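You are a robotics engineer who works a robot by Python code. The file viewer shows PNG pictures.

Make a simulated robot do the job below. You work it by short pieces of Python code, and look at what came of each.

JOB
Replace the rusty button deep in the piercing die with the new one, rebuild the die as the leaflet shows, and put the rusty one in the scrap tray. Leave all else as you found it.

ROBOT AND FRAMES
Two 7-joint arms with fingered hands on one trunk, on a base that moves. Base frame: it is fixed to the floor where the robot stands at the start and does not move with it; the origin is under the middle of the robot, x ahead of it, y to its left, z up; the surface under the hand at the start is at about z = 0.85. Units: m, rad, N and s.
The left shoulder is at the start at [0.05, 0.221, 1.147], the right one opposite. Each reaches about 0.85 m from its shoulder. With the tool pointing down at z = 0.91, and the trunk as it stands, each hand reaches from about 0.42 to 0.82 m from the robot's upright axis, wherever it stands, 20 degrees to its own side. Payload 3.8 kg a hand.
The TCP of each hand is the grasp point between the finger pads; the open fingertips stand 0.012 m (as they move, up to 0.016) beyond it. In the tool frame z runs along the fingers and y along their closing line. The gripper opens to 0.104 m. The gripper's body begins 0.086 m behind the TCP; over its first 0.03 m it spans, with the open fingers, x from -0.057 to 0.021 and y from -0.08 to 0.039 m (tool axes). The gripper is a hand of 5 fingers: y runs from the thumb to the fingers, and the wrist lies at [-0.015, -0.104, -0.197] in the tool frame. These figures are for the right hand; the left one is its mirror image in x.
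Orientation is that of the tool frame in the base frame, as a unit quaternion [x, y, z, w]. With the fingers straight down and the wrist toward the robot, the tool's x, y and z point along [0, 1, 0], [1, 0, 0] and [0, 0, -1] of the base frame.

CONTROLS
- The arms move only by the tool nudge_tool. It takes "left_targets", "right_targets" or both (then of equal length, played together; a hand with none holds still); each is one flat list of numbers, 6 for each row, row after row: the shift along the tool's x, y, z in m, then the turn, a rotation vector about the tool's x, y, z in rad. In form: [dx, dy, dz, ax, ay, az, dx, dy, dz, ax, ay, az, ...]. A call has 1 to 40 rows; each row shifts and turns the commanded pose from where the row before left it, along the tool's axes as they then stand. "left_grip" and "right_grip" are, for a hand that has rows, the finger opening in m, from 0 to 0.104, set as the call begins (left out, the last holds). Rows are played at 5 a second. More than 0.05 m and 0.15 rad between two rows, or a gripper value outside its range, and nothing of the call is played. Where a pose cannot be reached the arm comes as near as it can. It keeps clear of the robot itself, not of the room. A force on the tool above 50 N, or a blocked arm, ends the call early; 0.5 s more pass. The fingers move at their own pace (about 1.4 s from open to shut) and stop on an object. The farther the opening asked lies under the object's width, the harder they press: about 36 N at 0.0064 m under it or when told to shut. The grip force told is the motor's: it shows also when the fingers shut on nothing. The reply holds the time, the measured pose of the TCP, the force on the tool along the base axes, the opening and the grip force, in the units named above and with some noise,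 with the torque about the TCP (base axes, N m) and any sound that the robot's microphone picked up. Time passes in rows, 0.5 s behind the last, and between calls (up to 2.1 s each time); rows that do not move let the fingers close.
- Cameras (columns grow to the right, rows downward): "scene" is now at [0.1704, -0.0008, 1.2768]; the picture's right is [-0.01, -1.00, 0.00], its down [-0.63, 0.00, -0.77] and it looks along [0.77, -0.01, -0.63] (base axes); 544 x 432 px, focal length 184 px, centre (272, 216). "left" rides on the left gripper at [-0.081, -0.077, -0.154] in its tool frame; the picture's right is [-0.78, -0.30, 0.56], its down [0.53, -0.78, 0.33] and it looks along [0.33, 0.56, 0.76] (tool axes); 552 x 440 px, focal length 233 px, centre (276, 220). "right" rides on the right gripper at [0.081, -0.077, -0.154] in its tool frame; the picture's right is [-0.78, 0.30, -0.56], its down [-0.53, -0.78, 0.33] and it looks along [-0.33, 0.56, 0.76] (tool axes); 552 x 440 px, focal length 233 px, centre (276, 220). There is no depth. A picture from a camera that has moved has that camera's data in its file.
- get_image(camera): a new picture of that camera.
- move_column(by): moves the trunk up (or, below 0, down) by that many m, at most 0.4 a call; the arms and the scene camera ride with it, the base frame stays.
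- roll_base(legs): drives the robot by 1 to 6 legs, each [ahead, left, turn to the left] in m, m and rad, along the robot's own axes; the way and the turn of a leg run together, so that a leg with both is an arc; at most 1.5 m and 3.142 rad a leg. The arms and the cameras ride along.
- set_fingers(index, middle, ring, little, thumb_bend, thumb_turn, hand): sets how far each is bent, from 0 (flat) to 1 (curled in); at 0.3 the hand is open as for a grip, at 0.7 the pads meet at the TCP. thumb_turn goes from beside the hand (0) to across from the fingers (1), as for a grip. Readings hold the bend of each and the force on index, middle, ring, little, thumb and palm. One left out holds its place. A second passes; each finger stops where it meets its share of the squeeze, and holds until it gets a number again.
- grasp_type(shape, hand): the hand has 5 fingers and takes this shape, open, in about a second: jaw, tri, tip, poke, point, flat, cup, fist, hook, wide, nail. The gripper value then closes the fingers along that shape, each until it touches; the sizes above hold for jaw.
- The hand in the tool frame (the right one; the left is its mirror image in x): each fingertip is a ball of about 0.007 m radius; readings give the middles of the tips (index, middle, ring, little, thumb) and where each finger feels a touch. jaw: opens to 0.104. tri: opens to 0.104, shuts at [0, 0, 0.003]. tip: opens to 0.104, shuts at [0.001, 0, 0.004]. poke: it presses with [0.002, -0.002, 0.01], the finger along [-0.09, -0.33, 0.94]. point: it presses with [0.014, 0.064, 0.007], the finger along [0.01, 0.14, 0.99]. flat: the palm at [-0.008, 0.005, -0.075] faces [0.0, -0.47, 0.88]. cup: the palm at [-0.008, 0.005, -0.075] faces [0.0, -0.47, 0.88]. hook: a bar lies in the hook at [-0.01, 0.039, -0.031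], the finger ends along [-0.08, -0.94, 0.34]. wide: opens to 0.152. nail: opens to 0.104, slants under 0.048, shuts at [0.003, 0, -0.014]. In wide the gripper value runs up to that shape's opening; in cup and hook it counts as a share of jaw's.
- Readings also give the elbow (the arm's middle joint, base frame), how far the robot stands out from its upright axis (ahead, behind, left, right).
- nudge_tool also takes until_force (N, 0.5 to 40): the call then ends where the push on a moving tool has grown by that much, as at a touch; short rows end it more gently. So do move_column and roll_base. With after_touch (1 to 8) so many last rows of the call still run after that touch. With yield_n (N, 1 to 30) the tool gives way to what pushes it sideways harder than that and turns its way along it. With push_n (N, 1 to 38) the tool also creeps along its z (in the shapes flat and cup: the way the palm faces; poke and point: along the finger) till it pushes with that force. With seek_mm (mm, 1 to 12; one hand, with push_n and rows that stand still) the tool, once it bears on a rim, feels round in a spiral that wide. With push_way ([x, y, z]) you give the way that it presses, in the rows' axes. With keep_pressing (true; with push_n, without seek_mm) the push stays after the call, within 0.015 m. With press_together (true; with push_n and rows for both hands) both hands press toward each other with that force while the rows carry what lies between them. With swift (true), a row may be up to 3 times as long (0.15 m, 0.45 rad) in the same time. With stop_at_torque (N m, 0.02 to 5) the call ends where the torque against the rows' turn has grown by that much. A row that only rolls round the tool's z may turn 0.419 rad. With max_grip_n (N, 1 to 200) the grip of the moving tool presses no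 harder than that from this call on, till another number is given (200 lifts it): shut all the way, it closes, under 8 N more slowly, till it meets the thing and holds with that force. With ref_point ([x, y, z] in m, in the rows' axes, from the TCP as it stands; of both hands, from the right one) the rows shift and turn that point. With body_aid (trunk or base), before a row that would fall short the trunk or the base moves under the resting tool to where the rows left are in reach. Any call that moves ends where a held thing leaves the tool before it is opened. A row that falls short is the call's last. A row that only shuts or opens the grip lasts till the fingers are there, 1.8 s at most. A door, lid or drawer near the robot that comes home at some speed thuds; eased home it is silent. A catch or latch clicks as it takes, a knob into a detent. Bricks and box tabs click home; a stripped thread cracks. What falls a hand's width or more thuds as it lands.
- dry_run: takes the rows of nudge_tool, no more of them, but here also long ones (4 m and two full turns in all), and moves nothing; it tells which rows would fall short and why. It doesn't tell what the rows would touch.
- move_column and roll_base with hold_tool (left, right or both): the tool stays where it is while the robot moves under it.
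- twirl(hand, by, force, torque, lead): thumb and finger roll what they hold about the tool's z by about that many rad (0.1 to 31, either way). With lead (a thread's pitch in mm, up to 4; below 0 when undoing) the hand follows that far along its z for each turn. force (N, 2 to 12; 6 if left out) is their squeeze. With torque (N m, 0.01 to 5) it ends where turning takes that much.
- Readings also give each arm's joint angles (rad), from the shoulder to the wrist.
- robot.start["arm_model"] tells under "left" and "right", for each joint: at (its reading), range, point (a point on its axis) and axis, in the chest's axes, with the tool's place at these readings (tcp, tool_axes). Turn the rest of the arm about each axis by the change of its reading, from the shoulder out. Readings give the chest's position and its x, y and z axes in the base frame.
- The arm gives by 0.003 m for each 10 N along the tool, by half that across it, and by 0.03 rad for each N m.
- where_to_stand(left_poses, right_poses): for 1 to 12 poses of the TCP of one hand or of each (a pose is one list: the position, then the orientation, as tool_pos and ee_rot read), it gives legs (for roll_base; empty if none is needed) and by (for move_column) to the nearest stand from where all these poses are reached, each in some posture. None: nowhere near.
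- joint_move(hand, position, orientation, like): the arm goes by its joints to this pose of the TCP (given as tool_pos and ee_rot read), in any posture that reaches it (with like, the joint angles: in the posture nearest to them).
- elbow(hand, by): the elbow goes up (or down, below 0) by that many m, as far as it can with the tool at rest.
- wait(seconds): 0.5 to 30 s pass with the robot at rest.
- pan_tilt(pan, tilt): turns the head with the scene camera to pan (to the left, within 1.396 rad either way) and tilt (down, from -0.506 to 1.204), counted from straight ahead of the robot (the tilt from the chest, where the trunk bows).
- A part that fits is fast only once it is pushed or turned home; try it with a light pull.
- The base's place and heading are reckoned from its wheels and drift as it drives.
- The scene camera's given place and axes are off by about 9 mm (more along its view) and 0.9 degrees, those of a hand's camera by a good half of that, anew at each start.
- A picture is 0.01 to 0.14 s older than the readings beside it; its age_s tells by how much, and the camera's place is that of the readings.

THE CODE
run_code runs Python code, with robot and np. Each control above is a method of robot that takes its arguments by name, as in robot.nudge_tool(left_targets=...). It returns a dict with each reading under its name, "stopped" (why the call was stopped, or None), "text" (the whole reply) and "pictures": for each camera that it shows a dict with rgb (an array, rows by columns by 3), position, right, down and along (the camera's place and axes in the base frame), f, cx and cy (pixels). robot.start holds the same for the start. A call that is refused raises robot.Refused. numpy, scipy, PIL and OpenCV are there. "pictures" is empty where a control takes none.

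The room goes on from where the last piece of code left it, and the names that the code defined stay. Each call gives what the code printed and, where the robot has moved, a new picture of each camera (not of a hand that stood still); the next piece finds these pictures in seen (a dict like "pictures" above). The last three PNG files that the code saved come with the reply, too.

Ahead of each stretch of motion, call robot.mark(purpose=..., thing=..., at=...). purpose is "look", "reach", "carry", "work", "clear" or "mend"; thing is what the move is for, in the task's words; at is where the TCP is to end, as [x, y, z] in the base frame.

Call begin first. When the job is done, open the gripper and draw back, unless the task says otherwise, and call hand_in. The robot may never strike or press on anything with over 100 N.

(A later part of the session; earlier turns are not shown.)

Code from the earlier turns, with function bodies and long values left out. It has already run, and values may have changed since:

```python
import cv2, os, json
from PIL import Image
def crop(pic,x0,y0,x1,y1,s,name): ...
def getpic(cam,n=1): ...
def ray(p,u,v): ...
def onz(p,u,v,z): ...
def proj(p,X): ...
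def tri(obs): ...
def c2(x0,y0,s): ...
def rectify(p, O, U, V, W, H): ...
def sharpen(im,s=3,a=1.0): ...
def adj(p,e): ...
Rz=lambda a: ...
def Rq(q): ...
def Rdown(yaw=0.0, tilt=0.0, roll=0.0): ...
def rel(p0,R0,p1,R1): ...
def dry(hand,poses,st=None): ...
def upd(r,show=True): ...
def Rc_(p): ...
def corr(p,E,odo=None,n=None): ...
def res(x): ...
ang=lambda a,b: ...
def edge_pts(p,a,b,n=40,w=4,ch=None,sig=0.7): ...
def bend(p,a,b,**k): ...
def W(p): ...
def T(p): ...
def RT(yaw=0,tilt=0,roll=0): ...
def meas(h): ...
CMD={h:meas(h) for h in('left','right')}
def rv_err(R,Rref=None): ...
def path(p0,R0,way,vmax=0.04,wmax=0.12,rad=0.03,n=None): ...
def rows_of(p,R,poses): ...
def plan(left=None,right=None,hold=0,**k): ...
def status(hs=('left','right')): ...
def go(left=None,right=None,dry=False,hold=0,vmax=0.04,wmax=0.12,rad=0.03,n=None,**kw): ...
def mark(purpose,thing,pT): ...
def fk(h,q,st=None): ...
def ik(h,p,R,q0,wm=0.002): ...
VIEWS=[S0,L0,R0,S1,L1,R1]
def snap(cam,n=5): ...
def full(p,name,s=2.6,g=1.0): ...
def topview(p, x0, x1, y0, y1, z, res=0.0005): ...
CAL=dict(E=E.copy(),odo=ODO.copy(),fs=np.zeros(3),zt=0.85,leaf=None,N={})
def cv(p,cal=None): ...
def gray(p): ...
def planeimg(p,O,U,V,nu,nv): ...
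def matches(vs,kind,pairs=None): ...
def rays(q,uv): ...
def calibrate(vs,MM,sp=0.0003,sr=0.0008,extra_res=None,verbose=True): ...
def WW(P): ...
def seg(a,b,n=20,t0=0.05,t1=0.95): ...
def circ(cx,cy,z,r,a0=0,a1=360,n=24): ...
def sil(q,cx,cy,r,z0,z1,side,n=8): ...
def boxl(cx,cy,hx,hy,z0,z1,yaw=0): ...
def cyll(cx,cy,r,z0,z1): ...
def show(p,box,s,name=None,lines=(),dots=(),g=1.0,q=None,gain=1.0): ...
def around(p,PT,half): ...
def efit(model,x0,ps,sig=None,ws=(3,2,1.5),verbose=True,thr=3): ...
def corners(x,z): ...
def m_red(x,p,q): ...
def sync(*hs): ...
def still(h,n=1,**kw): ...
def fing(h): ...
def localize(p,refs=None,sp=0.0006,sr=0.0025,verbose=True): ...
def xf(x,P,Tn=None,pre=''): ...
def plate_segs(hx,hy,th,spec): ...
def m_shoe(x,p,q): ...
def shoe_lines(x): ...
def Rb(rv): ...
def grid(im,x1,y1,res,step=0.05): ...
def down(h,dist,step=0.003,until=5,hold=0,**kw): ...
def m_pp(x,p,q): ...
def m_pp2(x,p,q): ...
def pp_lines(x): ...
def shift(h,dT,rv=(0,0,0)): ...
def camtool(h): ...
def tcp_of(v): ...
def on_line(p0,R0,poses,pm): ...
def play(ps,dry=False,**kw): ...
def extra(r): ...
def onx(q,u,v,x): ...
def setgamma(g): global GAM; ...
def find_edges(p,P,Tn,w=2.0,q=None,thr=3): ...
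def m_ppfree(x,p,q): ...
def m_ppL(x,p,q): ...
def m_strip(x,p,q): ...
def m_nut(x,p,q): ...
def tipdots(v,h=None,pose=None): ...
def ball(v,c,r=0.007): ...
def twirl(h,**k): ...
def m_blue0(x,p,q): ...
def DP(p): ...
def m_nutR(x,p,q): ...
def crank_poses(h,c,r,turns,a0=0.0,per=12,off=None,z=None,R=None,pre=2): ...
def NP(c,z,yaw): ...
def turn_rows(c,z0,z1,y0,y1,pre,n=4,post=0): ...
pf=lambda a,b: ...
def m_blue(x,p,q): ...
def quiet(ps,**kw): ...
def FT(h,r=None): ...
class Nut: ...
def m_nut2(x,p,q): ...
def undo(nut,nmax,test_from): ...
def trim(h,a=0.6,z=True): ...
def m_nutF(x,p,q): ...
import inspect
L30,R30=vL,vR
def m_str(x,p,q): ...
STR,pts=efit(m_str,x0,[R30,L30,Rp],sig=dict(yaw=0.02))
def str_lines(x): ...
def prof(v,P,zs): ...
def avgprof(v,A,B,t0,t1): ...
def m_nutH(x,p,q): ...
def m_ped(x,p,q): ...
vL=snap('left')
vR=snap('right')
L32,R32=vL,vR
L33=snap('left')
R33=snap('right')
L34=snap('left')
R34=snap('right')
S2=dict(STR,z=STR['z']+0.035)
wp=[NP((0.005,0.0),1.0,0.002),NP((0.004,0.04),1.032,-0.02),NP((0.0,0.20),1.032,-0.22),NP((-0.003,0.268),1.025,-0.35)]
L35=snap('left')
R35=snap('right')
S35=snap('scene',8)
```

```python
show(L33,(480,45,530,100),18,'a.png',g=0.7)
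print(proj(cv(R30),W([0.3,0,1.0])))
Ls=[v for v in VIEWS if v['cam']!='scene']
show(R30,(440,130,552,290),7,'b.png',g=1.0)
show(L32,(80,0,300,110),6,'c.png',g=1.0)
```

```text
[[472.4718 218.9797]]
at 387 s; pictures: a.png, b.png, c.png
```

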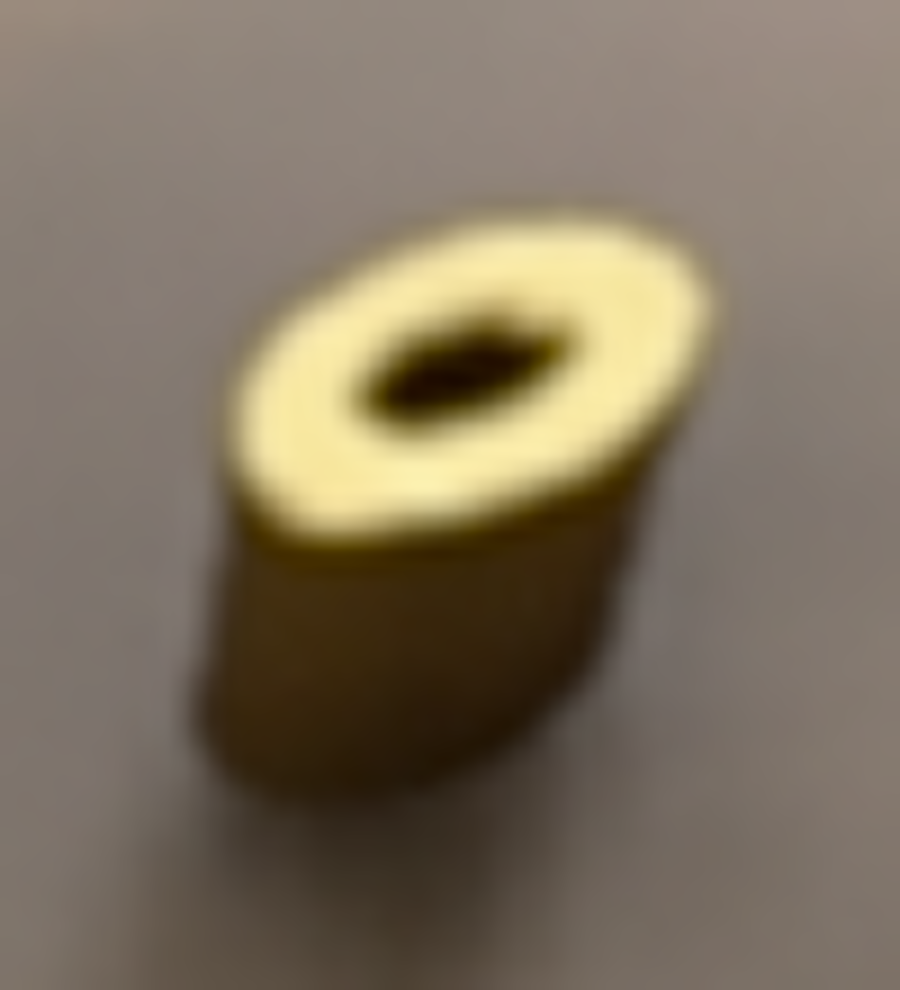

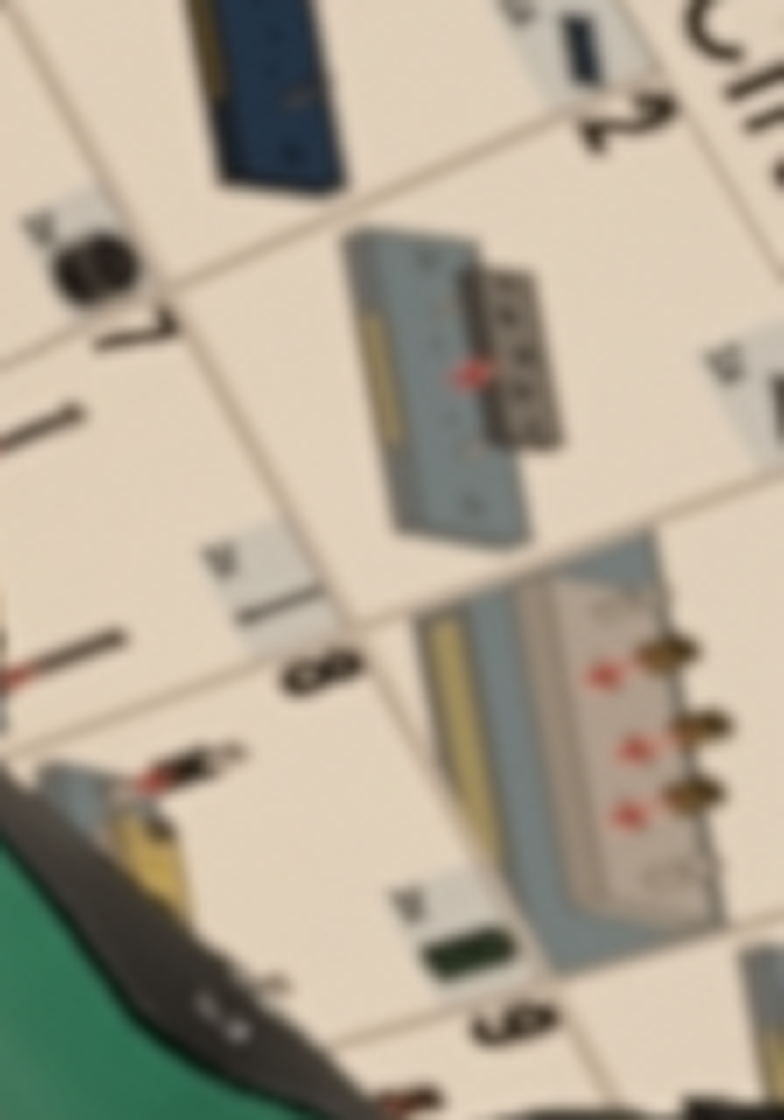

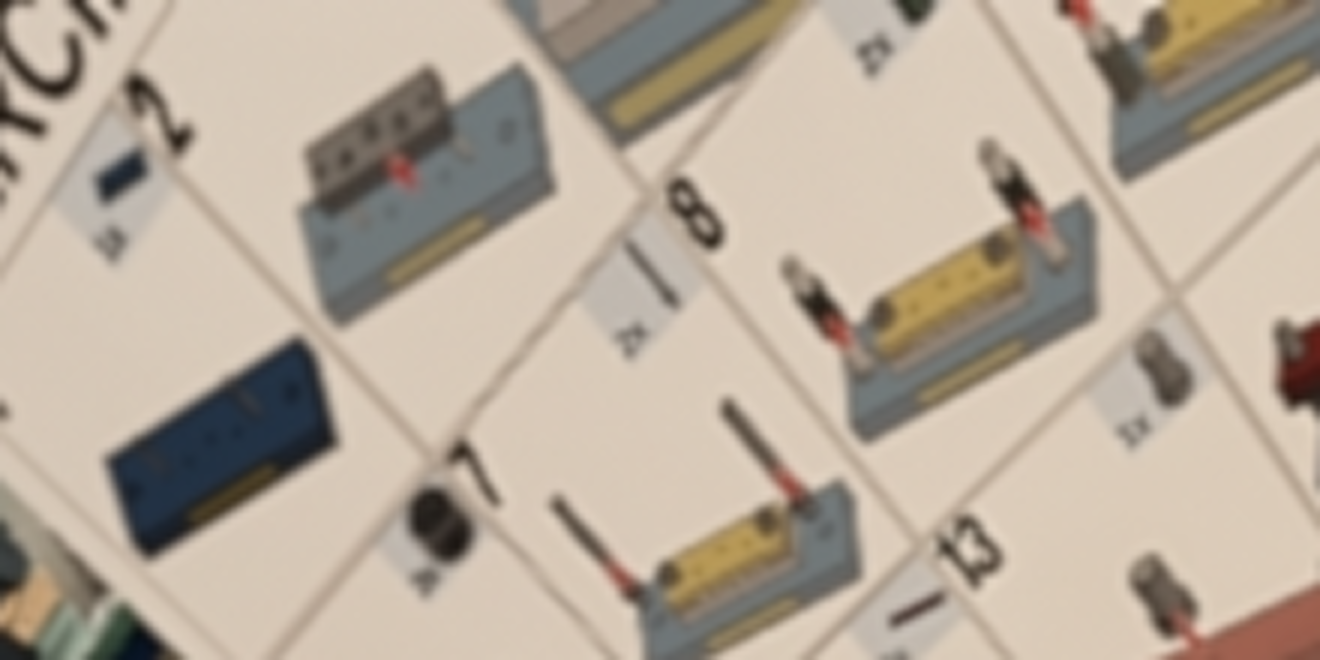

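```python
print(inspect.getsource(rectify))
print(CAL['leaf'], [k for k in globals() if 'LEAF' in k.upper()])
# button crops from all views where it is near
cands=[]
for i,v in enumerate(VIEWS):
    if v['cam']=='scene' or v.get('stand')!=1: continue
    q=cv(v); P=W([0.062,-0.2165,0.87]); u,w=proj(q,P)[0]; dist=(P-q['position'])@q['along']
    if dist>0 and 15<u<537 and 15<w<425: cands.append((round(dist,3),i,v['cam'],round(u),round(w)))
print(sorted(cands)[:20])
```

```text
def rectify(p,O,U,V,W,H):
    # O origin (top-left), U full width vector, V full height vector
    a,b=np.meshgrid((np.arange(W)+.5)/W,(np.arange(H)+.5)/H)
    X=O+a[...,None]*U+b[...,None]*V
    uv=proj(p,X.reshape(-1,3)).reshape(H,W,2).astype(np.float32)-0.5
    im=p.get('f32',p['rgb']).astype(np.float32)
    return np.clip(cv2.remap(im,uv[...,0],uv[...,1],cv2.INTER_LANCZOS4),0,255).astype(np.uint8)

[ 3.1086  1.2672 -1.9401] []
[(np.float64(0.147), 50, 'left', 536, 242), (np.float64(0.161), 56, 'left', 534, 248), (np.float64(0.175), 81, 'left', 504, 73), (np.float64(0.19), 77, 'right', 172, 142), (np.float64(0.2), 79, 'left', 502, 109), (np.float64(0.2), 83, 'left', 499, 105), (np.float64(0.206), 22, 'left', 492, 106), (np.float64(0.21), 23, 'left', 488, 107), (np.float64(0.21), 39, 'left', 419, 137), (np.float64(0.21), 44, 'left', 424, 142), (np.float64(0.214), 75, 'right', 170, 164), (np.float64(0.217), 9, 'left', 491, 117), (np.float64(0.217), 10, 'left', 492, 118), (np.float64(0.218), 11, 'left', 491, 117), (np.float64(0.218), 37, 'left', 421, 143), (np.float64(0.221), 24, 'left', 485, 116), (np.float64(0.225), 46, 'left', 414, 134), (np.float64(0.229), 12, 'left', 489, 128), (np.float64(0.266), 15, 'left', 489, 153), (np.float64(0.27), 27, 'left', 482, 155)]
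at 387 s; pictures: none, as the robot has not moved
```

```python
def headon(v,PT,half=0.016,n=400,g=0.6):
    q=cv(v); P=W(PT); a=P-q['position']; a/=np.linalg.norm(a); rt=np.cross(a,[0,0,1]); rt/=np.linalg.norm(rt); dn=np.cross(a,rt)
    im=rectify(q,P-half*rt-half*dn,2*half*rt,2*half*dn,n,n)
    return (255*(im/255)**g).astype(np.uint8)
ims=[headon(VIEWS[i],[0.062,-0.2165,0.87]) for i in(50,56,81,77,79,39)]
Image.fromarray(np.vstack([np.hstack(ims[:3]),np.hstack(ims[3:])])).save('a.png')
# leaflet mosaic
n=CAL['leaf']; nn=n/np.linalg.norm(n)
def onleaf(v,u,w):
    o,d=ray(cv(v),u,w); return o+d*(1-n@o)/(n@d)
TLc=onleaf(S35,229,128); TRc=onleaf(S35,338,128); BLc=onleaf(S35,231,209)
U=TRc-TLc; V=np.cross(nn,U); V/=np.linalg.norm(V); V*=np.sign(V@(BLc-TLc)); V*=abs(V@(BLc-TLc))
print(T(TLc),np.linalg.norm(U),np.linalg.norm(V))
O=TLc+0.2*U+0.10*V; U2=0.6*U; V2=0.33*V
Cn=O+U2/2+V2/2
best=[]
for i,v in enumerate(VIEWS):
    if v['cam']=='scene' or v.get('stand')!=1: continue
    q=cv(v); pts=np.array([O+U2*a+V2*b for a,b in((.33,0),(.66,0),(.33,1),(.66,1))]); uv=proj(q,pts); dist=(Cn-q['position'])@q['along']
    if dist>0 and (uv>0).all() and (uv[:,0]<552).all() and (uv[:,1]<440).all():
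        e1=uv[1]-uv[0]; e2=uv[2]-uv[0]; best.append((round(abs(e1[0]*e2[1]-e1[1]*e2[0])),i,v['cam']))
best.sort(reverse=True); print(best[:12])
Wd=1500; H=int(Wd*np.linalg.norm(V2)/np.linalg.norm(U2))
Image.fromarray(np.vstack([rectify(cv(VIEWS[i]),O,U2,V2,Wd,H) for _,i,c in best[:2]]+[rectify(cv(VIEWS[[i for _,i,c in best if c=='left'][0]]),O,U2,V2,Wd,H)])).save('b.png')
```

```text
[0.3969 0.1515 1.1216] 0.41457930149221345 0.3079896309069724
[(3956, 34, 'left'), (3105, 63, 'right')]
at 387 s; pictures: a.png, b.png
```

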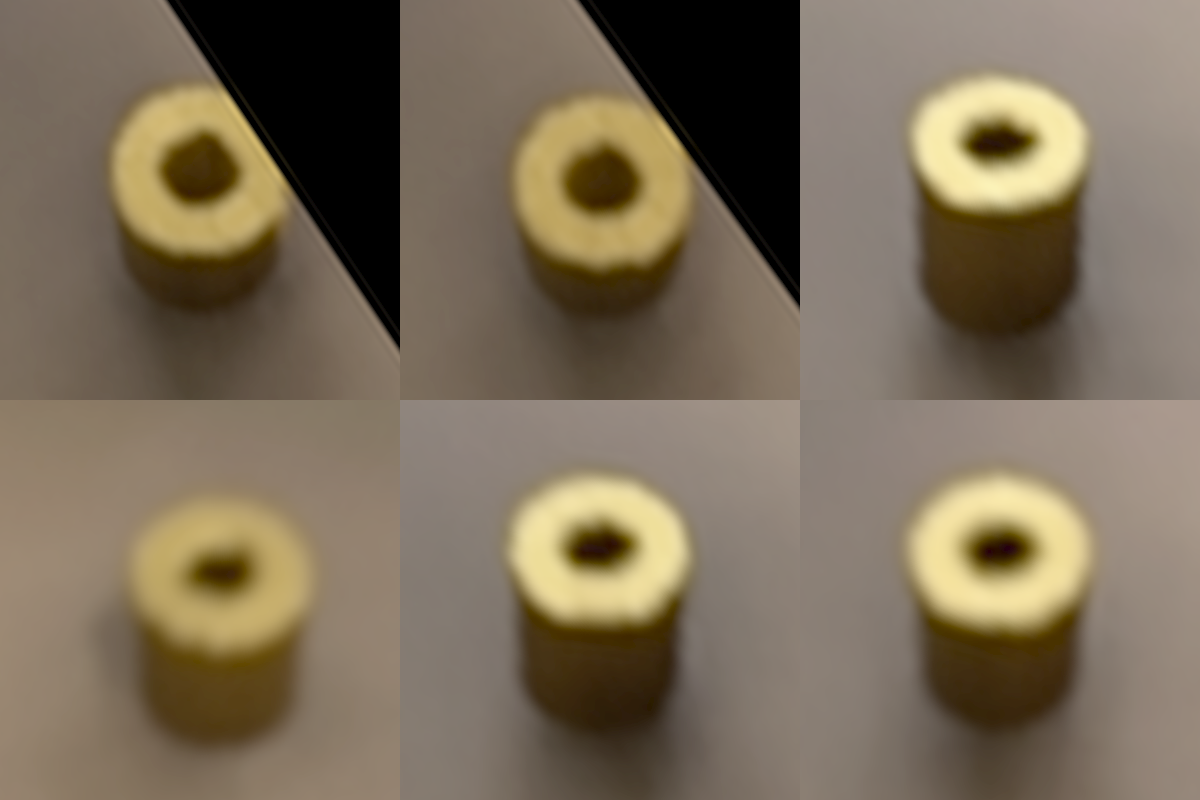

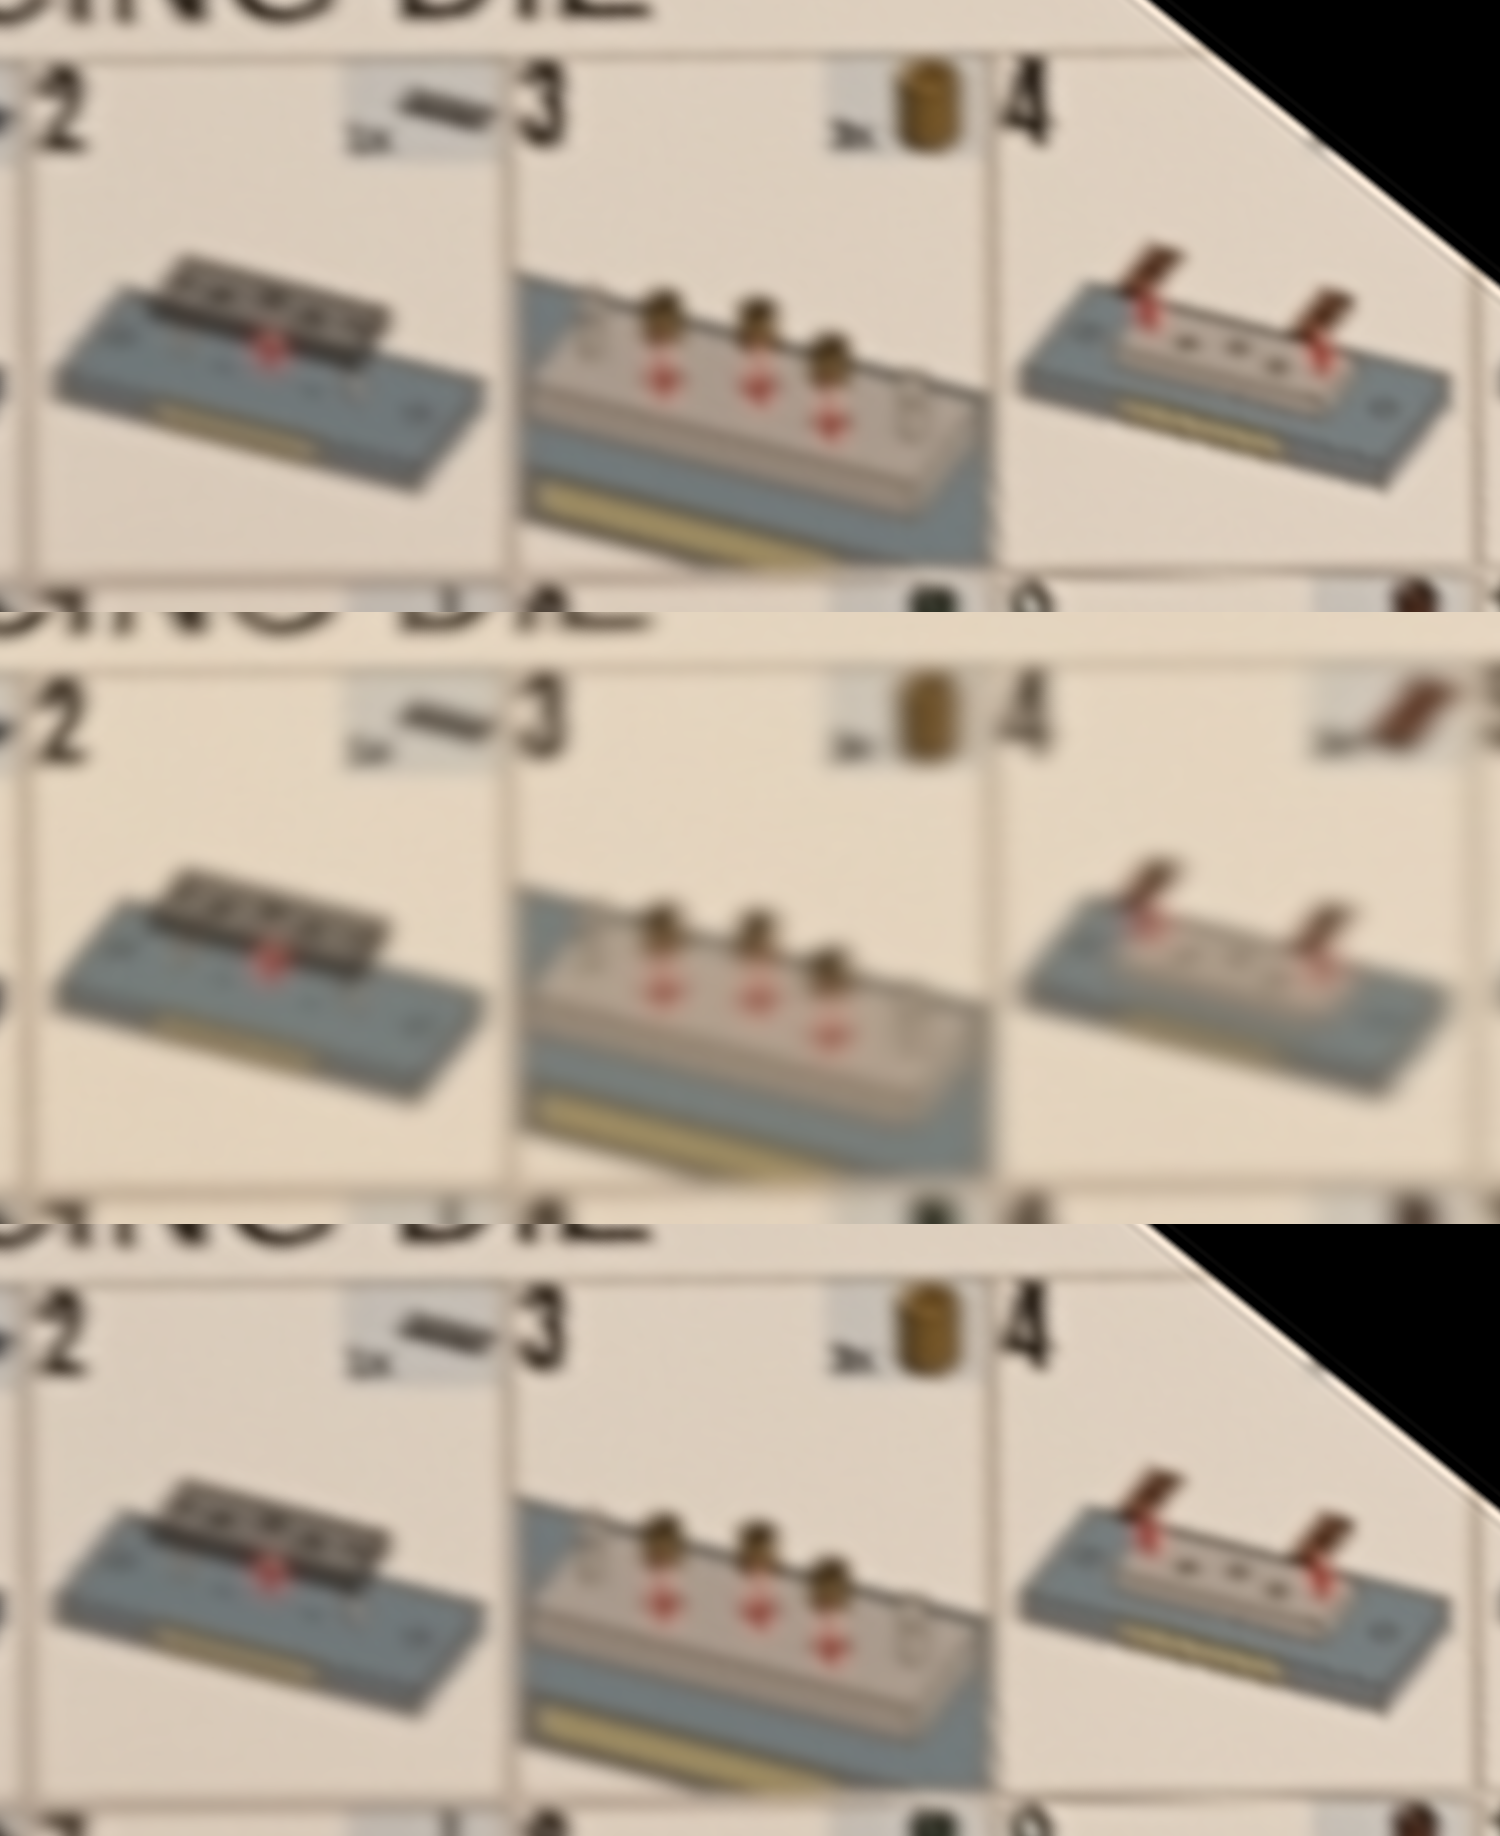

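```python
def gridim(im,x0,x1,y0,y1,res,step=0.02):
    im=np.ascontiguousarray((255*(im/255)**0.6).astype(np.uint8))
    for x in np.arange(np.ceil(x0/step)*step,x1,step):
        r_=int((x1-x)/res); cv2.line(im,(0,r_),(12,r_),(0,255,255),1); cv2.putText(im,'%.3f'%x,(14,r_+4),0,0.4,(0,255,255),1)
    for y in np.arange(np.ceil(y0/step)*step,y1,step):
        c_=int((y1-y)/res); cv2.line(im,(c_,0),(c_,12),(0,255,255),1); cv2.putText(im,'%.2f'%y,(c_-14,24),0,0.4,(0,255,255),1)
    return im
bx=(-0.12,0.10,0.15,0.42)
ims=[gridim(topview(cv(v),*bx,0.871,res=0.0004),*bx,0.0004) for v in (R30,L35,VIEWS[58],S35)]
Image.fromarray(np.vstack([np.hstack(ims[:2]),np.hstack(ims[2:])])).save('a.png')
```

```text
at 387 s; pictures: a.png
```

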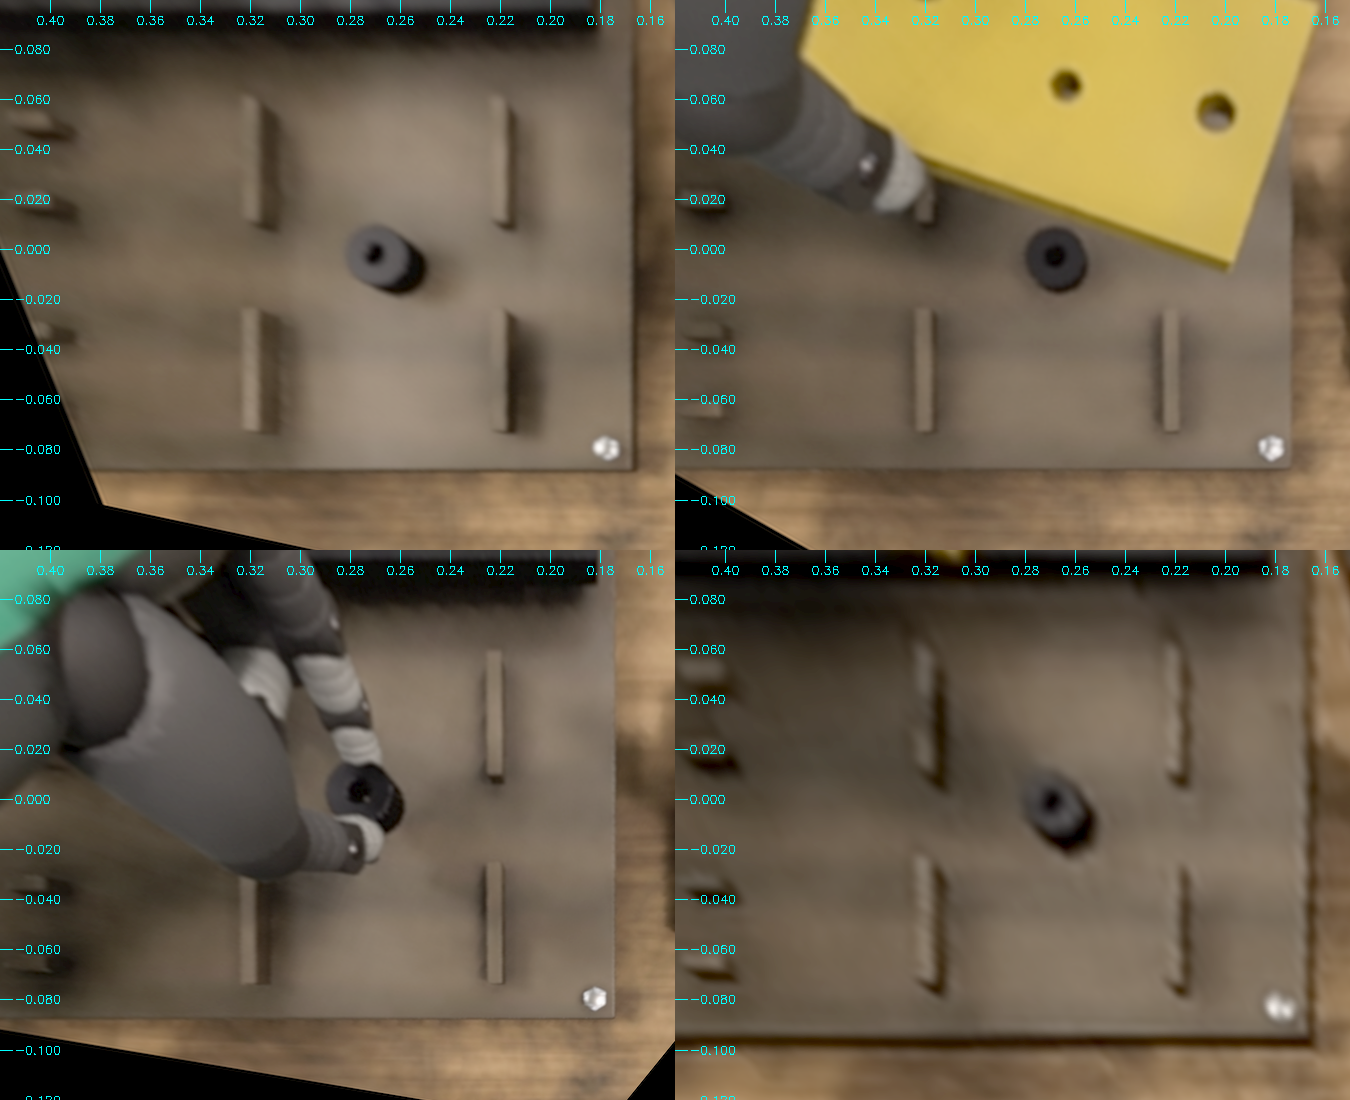

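```python
mark('carry','yellow stripper plate',[-0.062,0.2845,0.880])
trim('left')
wp=[NP((-0.055,0.283),0.94,-0.05),NP((-0.062,0.2845),0.895,-0.02)]
go(left=wp+[NP((-0.062,0.2845),0.878,-0.02)],dry=True)
r=go(left=wp,vmax=0.025,wmax=0.07)
fing('left')
L36=snap('left'); localize(L36)
pT=T(tcp_of(L36)[0]); print(pT)
S2=dict(STR,cx=pT[0],cy=pT[1]+0.003,z=pT[2]+0.001,yaw=0.0)
bl=boxl(-0.0485,0.2215,0.0245,0.003,0.862,0.871)+boxl(-0.0485,0.320,0.0245,0.003,0.862,0.871)+cyll(-0.003,0.268,0.0118,0.862,0.873)
show(L36,(160,120,500,400),4,'a.png',g=0.7,lines=str_lines(S2)+bl)
```

```text
6 rows: every row is in reach
t 389.1 stopped: None {}
left T [-0.0624  0.2841  0.8949] rot [-0.0061 -0.0017 -0.0198] | meas-cmd [-0.0004 -0.0004 -0.0001] [-0.0061 -0.0016  0.0002]
   F [-0.0928  0.0373 -6.9   ] M [-0.0483 -0.0129  0.03  ] w 0.0404 gf 36.3 jaw ff [19.0, 10.0, 4.7, 0.1, 34.1, 0.1] q [1.426, 1.55, -1.496, 2.321, 0.904, -0.99, 0.96] elb [-0.4194  0.5098  1.1463]
tips [[-0.0068, 0.0322, 0.0035], [0.0108, 0.0315, 0.0036], [0.027, 0.0321, -0.0008], [0.0435, 0.028, -0.0119], [0.0001, -0.0322, 0.0028]] touch [[-0.0069, 0.0277, 0.0031], [0.011, 0.0278, 0.0049], [0.0275, 0.0264, -0.0003], None, [0.0001, -0.0285, 0.0027]] bend [0.51, 0.51, 0.51, 0.56, 0.55, 1.0]
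loc left 127 0 dpos [ 0.0003 -0.0011 -0.0001] drot [-0.0012 -0.0022  0.0001] rms 0.57
[-0.0621  0.2825  0.8945]
at 389 s; pictures: scene, left, a.png
```

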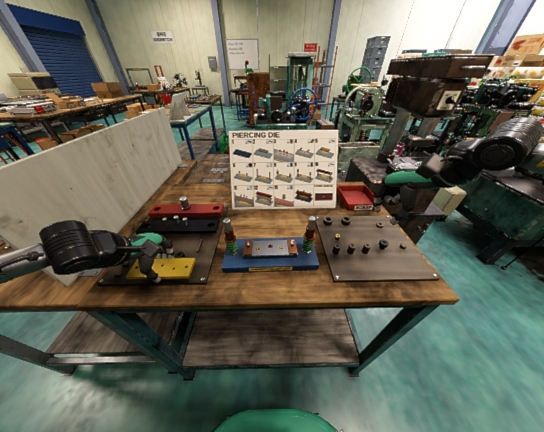

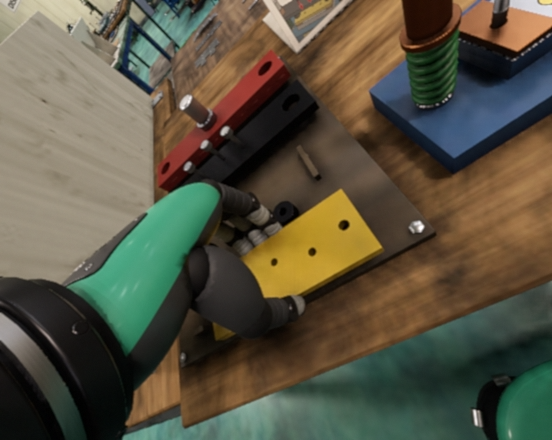

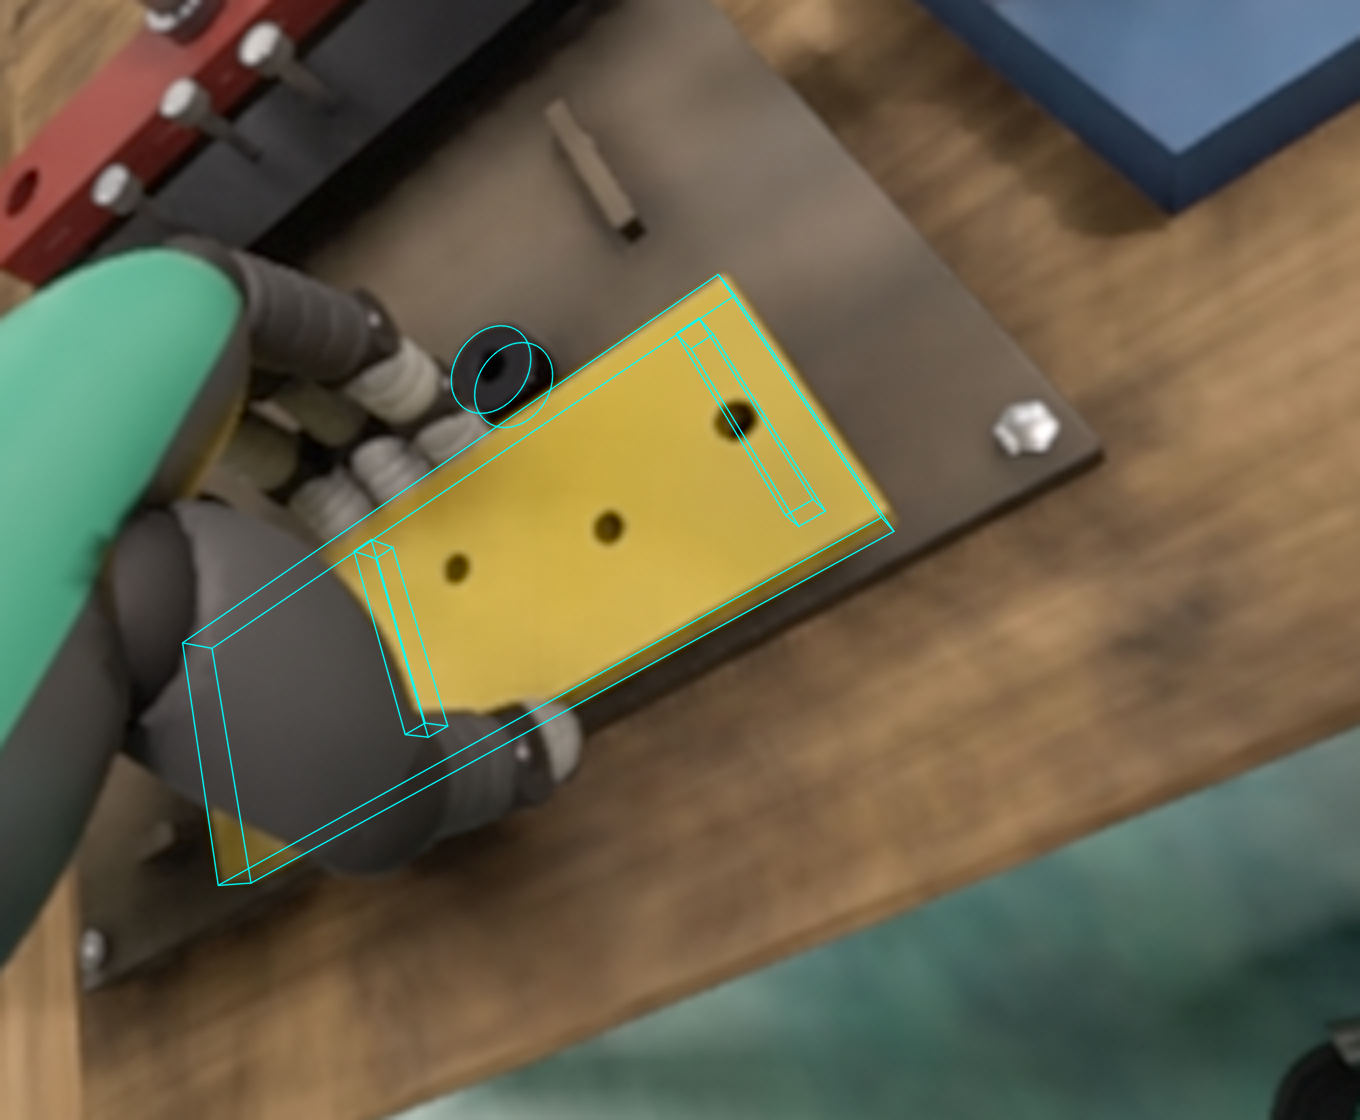

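```python
r=down('left',0.019,step=0.004,until=4.5)
L37=snap('left'); localize(L37)
show(L36,(440,0,552,100),9,'a.png',g=0.6)
show(L37,(160,120,500,400),3,'b.png',g=0.7)
```

```text
t 390.8 stopped: stopped in row 5 (left hand): the force on the tool changed by as much as was asked; the commanded pose now lies on the row's line, as far along as the tool got {}
left T [-0.062   0.2849  0.8799] rot [-0.0044 -0.0006 -0.0198] | meas-cmd [0.     0.0004 0.    ] [-0.0044 -0.0005  0.0002]
   F [ 0.3167  0.5193 -5.2   ] M [-0.0353 -0.0074 -0.02  ] w 0.0404 gf 36.0 jaw ff [20.9, 10.0, 4.5, 0.0, 35.4, 0.1] q [1.395, 1.538, -1.511, 2.306, 0.86, -0.962, 0.981] elb [-0.4145  0.509   1.1441]
loc left 107 0 dpos [-0.0002 -0.0004  0.0001] drot [-0.0005  0.0005  0.0004] rms 0.57
at 391 s; pictures: scene, left, a.png, b.png
```

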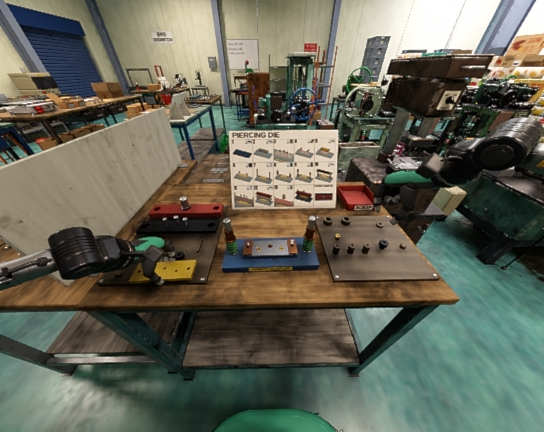

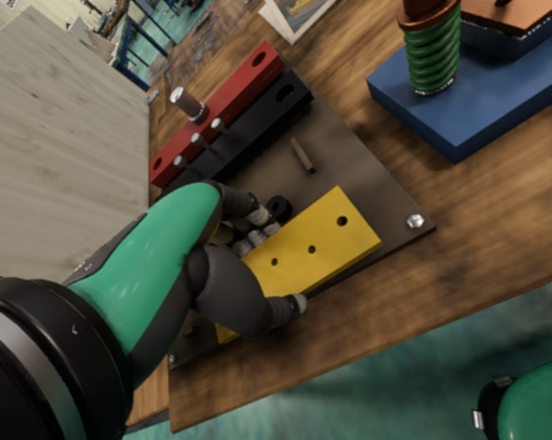

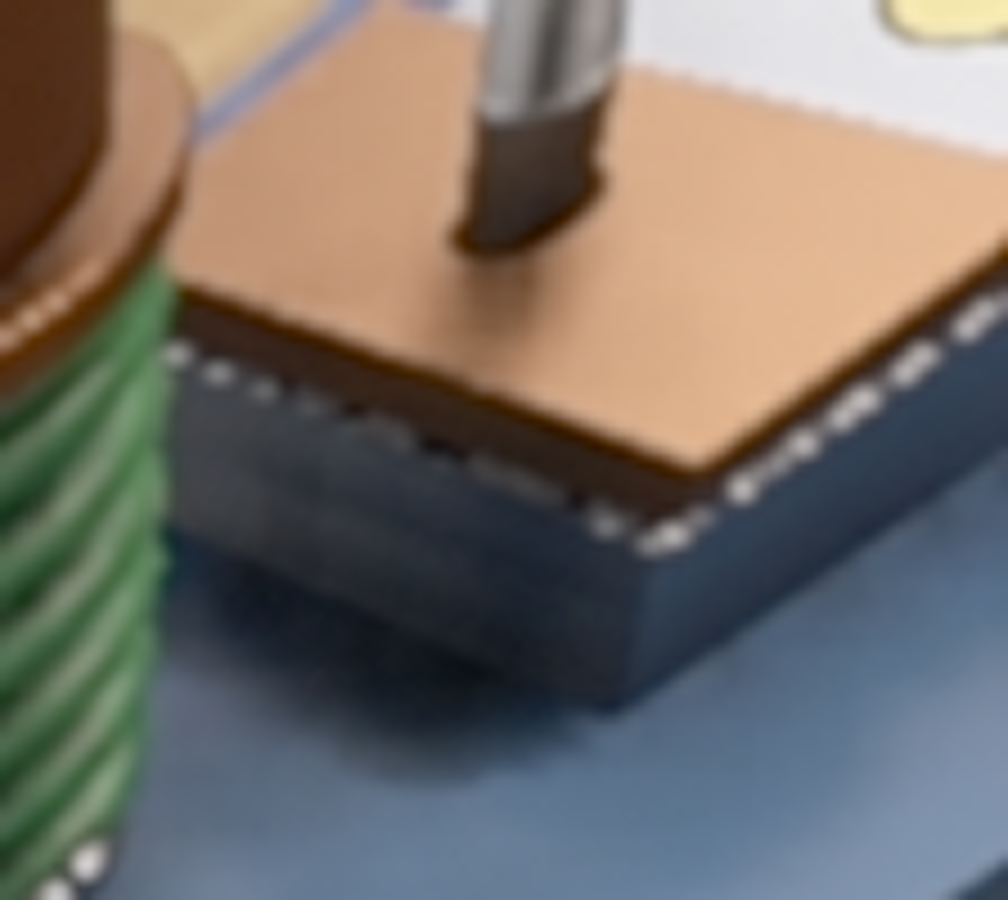

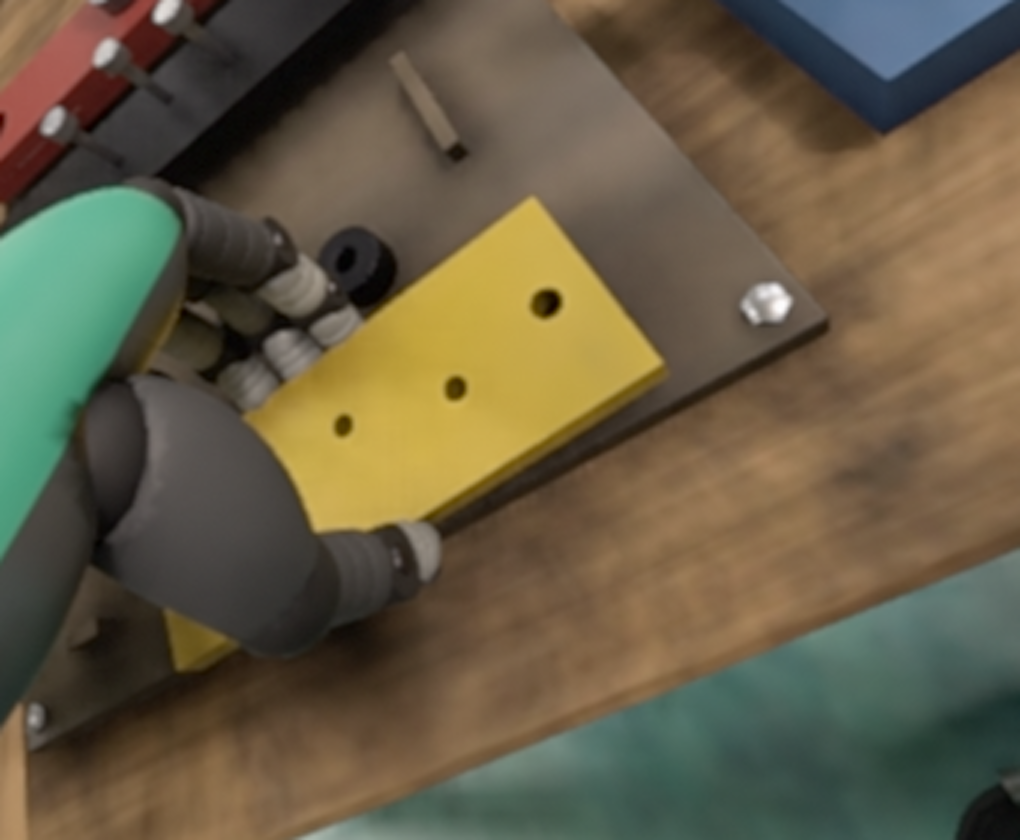

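```python
play({'left':[shift('left',[0,0,-0.0009])]})
STR_AT=T(meas('left')[0]).copy(); STR_AT_CMD=CMD['left']; print(STR_AT)
mark('clear','yellow stripper plate',[-0.062,0.2845,0.92])
p0=T(CMD['left'][0])
r=play({'left':[CMD['left']]*3+[NP(p0[:2],p0[2]+dz,-0.02) for dz in (0.008,0.025)]},left_grip=0.066)
L38=snap('left'); localize(L38)
show(L38,(160,120,500,400),3,'a.png',g=0.7)
```

```text
t 391.3 stopped: None {}
left T [-0.0616  0.2846  0.8796] rot [-0.0061 -0.0017 -0.0198] | meas-cmd [0.0004 0.0001 0.0006] [-0.0061 -0.0016  0.0002]
   F [-0.5012  0.0938 -2.5   ] M [-0.0705  0.0391 -0.01  ] w 0.0409 gf 36.1 jaw ff [20.2, 10.3, 5.2, 0.0, 36.3, 0.0] q [1.393, 1.536, -1.511, 2.304, 0.859, -0.962, 0.983] elb [-0.4145  0.509   1.1441]
[-0.0616  0.2846  0.8796]
t 393.6 stopped: None {}
left T [-0.0632  0.2841  0.9062] rot [-0.0033 -0.0022 -0.0198] | meas-cmd [-0.0012 -0.0004  0.0022] [-0.0033 -0.0022  0.0002]
   F [-0.6515 -0.8158  1.1   ] M [ 0.0037  0.0093 -0.02  ] w 0.0682 gf 0.1 jaw ff [0.1, 0.0, 0.0, 0.1, 0.0, 0.0] q [1.426, 1.555, -1.463, 2.328, 0.937, -1.011, 0.941] elb [-0.418   0.5094  1.1456]
loc left 136 5 dpos [-0.0007 -0.0017 -0.0002] drot [-0.0007  0.0005  0.0003] rms 0.63
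at 394 s; pictures: scene, left, a.png
```

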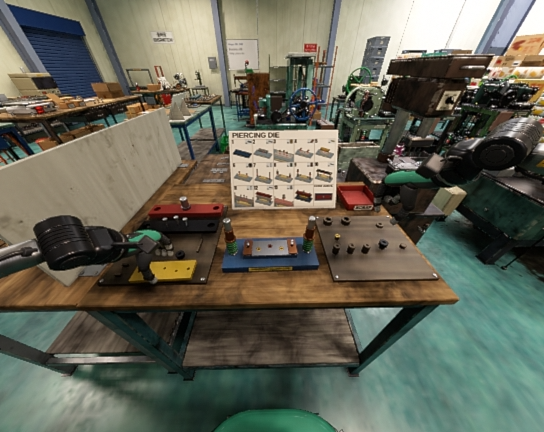

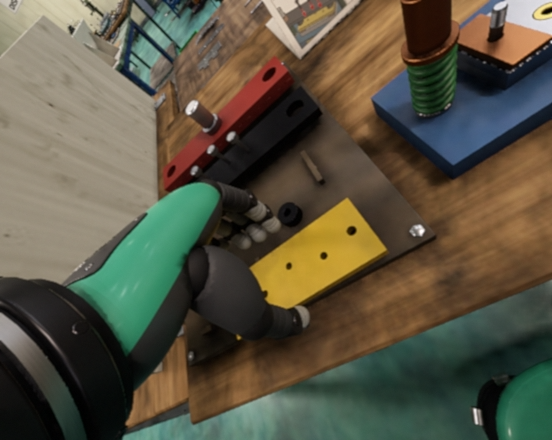

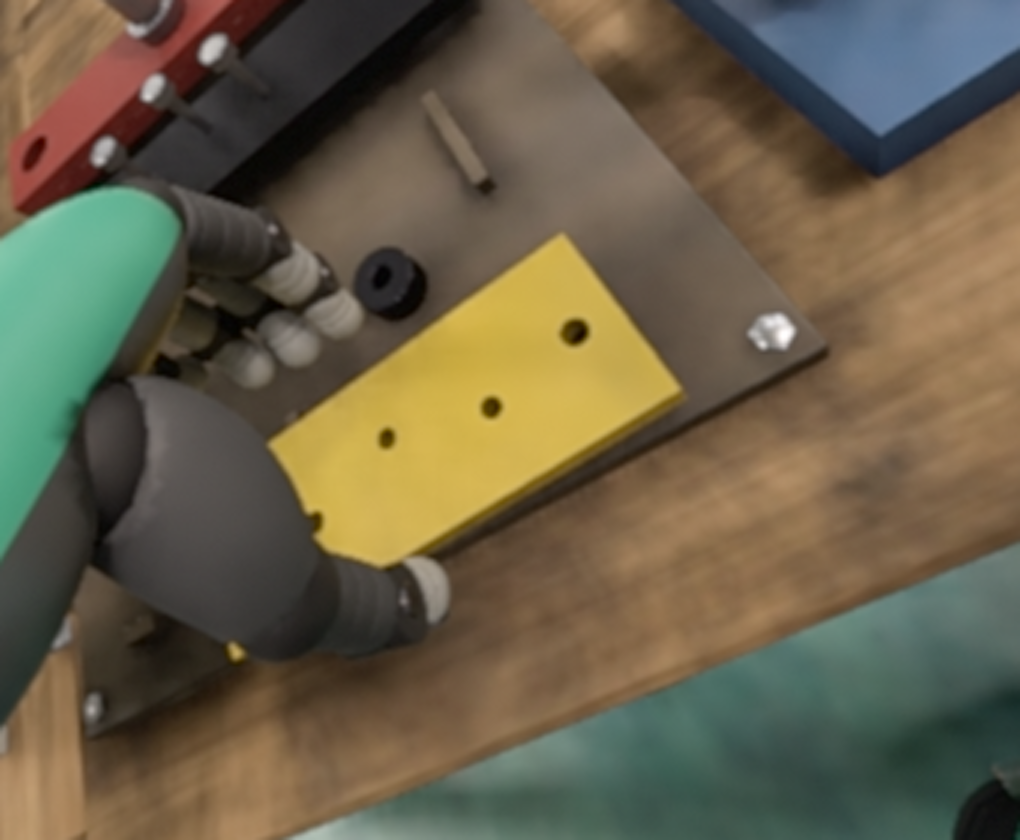

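```python
def m_dp(x,p,q):
    FL,FR,BR,BL=corners(x,x['z']); fl,fr,br,bl=corners(x,0.874)
    C=lambda a,b:np.array([x['cx'],x['cy'],0])+Rz(x['yaw'])@[a,b,0]
    L=[]
    if p in_views:
        pass
    return L
```

```text
Traceback (most recent call last):
  File "code88", line 5
    if p in_views:
         ^^^^^^^^
SyntaxError: invalid syntax
at 394 s; pictures: none, as the robot has not moved
```

```python
def m_dp(x,p,q):
    FL,FR,BR,BL=corners(x,x['z'])
    L=[circ(x['x%d'%i],x['y%d'%i],x['z'],x['r'],0,360,20) for i in range(3)]+[circ(x['x%d'%i],x['y%d'%i],x['z'],x['ri'],0,360,10) for i in (0,2)]
    L+=[seg(BR,BL,20,.24,.76),seg(FR,FL,20,.3 if p is L35 else .22,.76 if p is L35 else .6)]
    return L
x0=dict(cx=0.0051,cy=0.0015,yaw=0.019,hx=0.028,hy=0.0766,z=0.889,r=0.007,ri=0.0028)
for i,(a,b) in enumerate(((-.005,-.033),(.005,0),(-.005,.033))):
    P=np.array([0.0051,0.0015,0])+Rz(0.019)@[a,b,0]; x0['x%d'%i],x0['y%d'%i]=P[:2]
DPL,pts=efit(m_dp,x0,[L35,R35],sig=dict(cy=1e-5,hy=1e-5),ws=(2,1.5,1.2))
def dp_lines(x): return boxl(x['cx'],x['cy'],x['hx'],x['hy'],0.874,x['z'],x['yaw'])+[circ(x['x%d'%i],x['y%d'%i],x['z'],x['r'],0,359.9,40)[0] for i in range(3)]
show(L35,(420,20,552,190),7,'a.png',g=0.7,lines=dp_lines(DPL),dots=pts[0])
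show(R35,(0,20,130,180),7,'b.png',g=0.7,lines=dp_lines(DPL),dots=pts[1])
show(L38,(450,0,552,100),9,'c.png',g=0.7,lines=dp_lines(DPL))
```

```text
edges [(114, 120), (116, 120)] med px 0.1 {'cx': (0.00473, 5e-05), 'cy': (0.0015, 1e-05), 'yaw': (0.0208, 0.00169), 'hx': (0.02826, 4e-05), 'hy': (0.0766, 1e-05), 'z': (0.8891, 7e-05), 'r': (0.00701, 4e-05), 'ri': (0.00243, 7e-05), 'x0': (0.00111, 9e-05), 'y0': (-0.03136, 8e-05), 'x1': (0.00974, 8e-05), 'y1': (0.00172, 8e-05), 'x2': (-0.00101, 0.0001), 'y2': (0.03384, 9e-05)}
at 394 s; pictures: a.png, b.png, c.png
```

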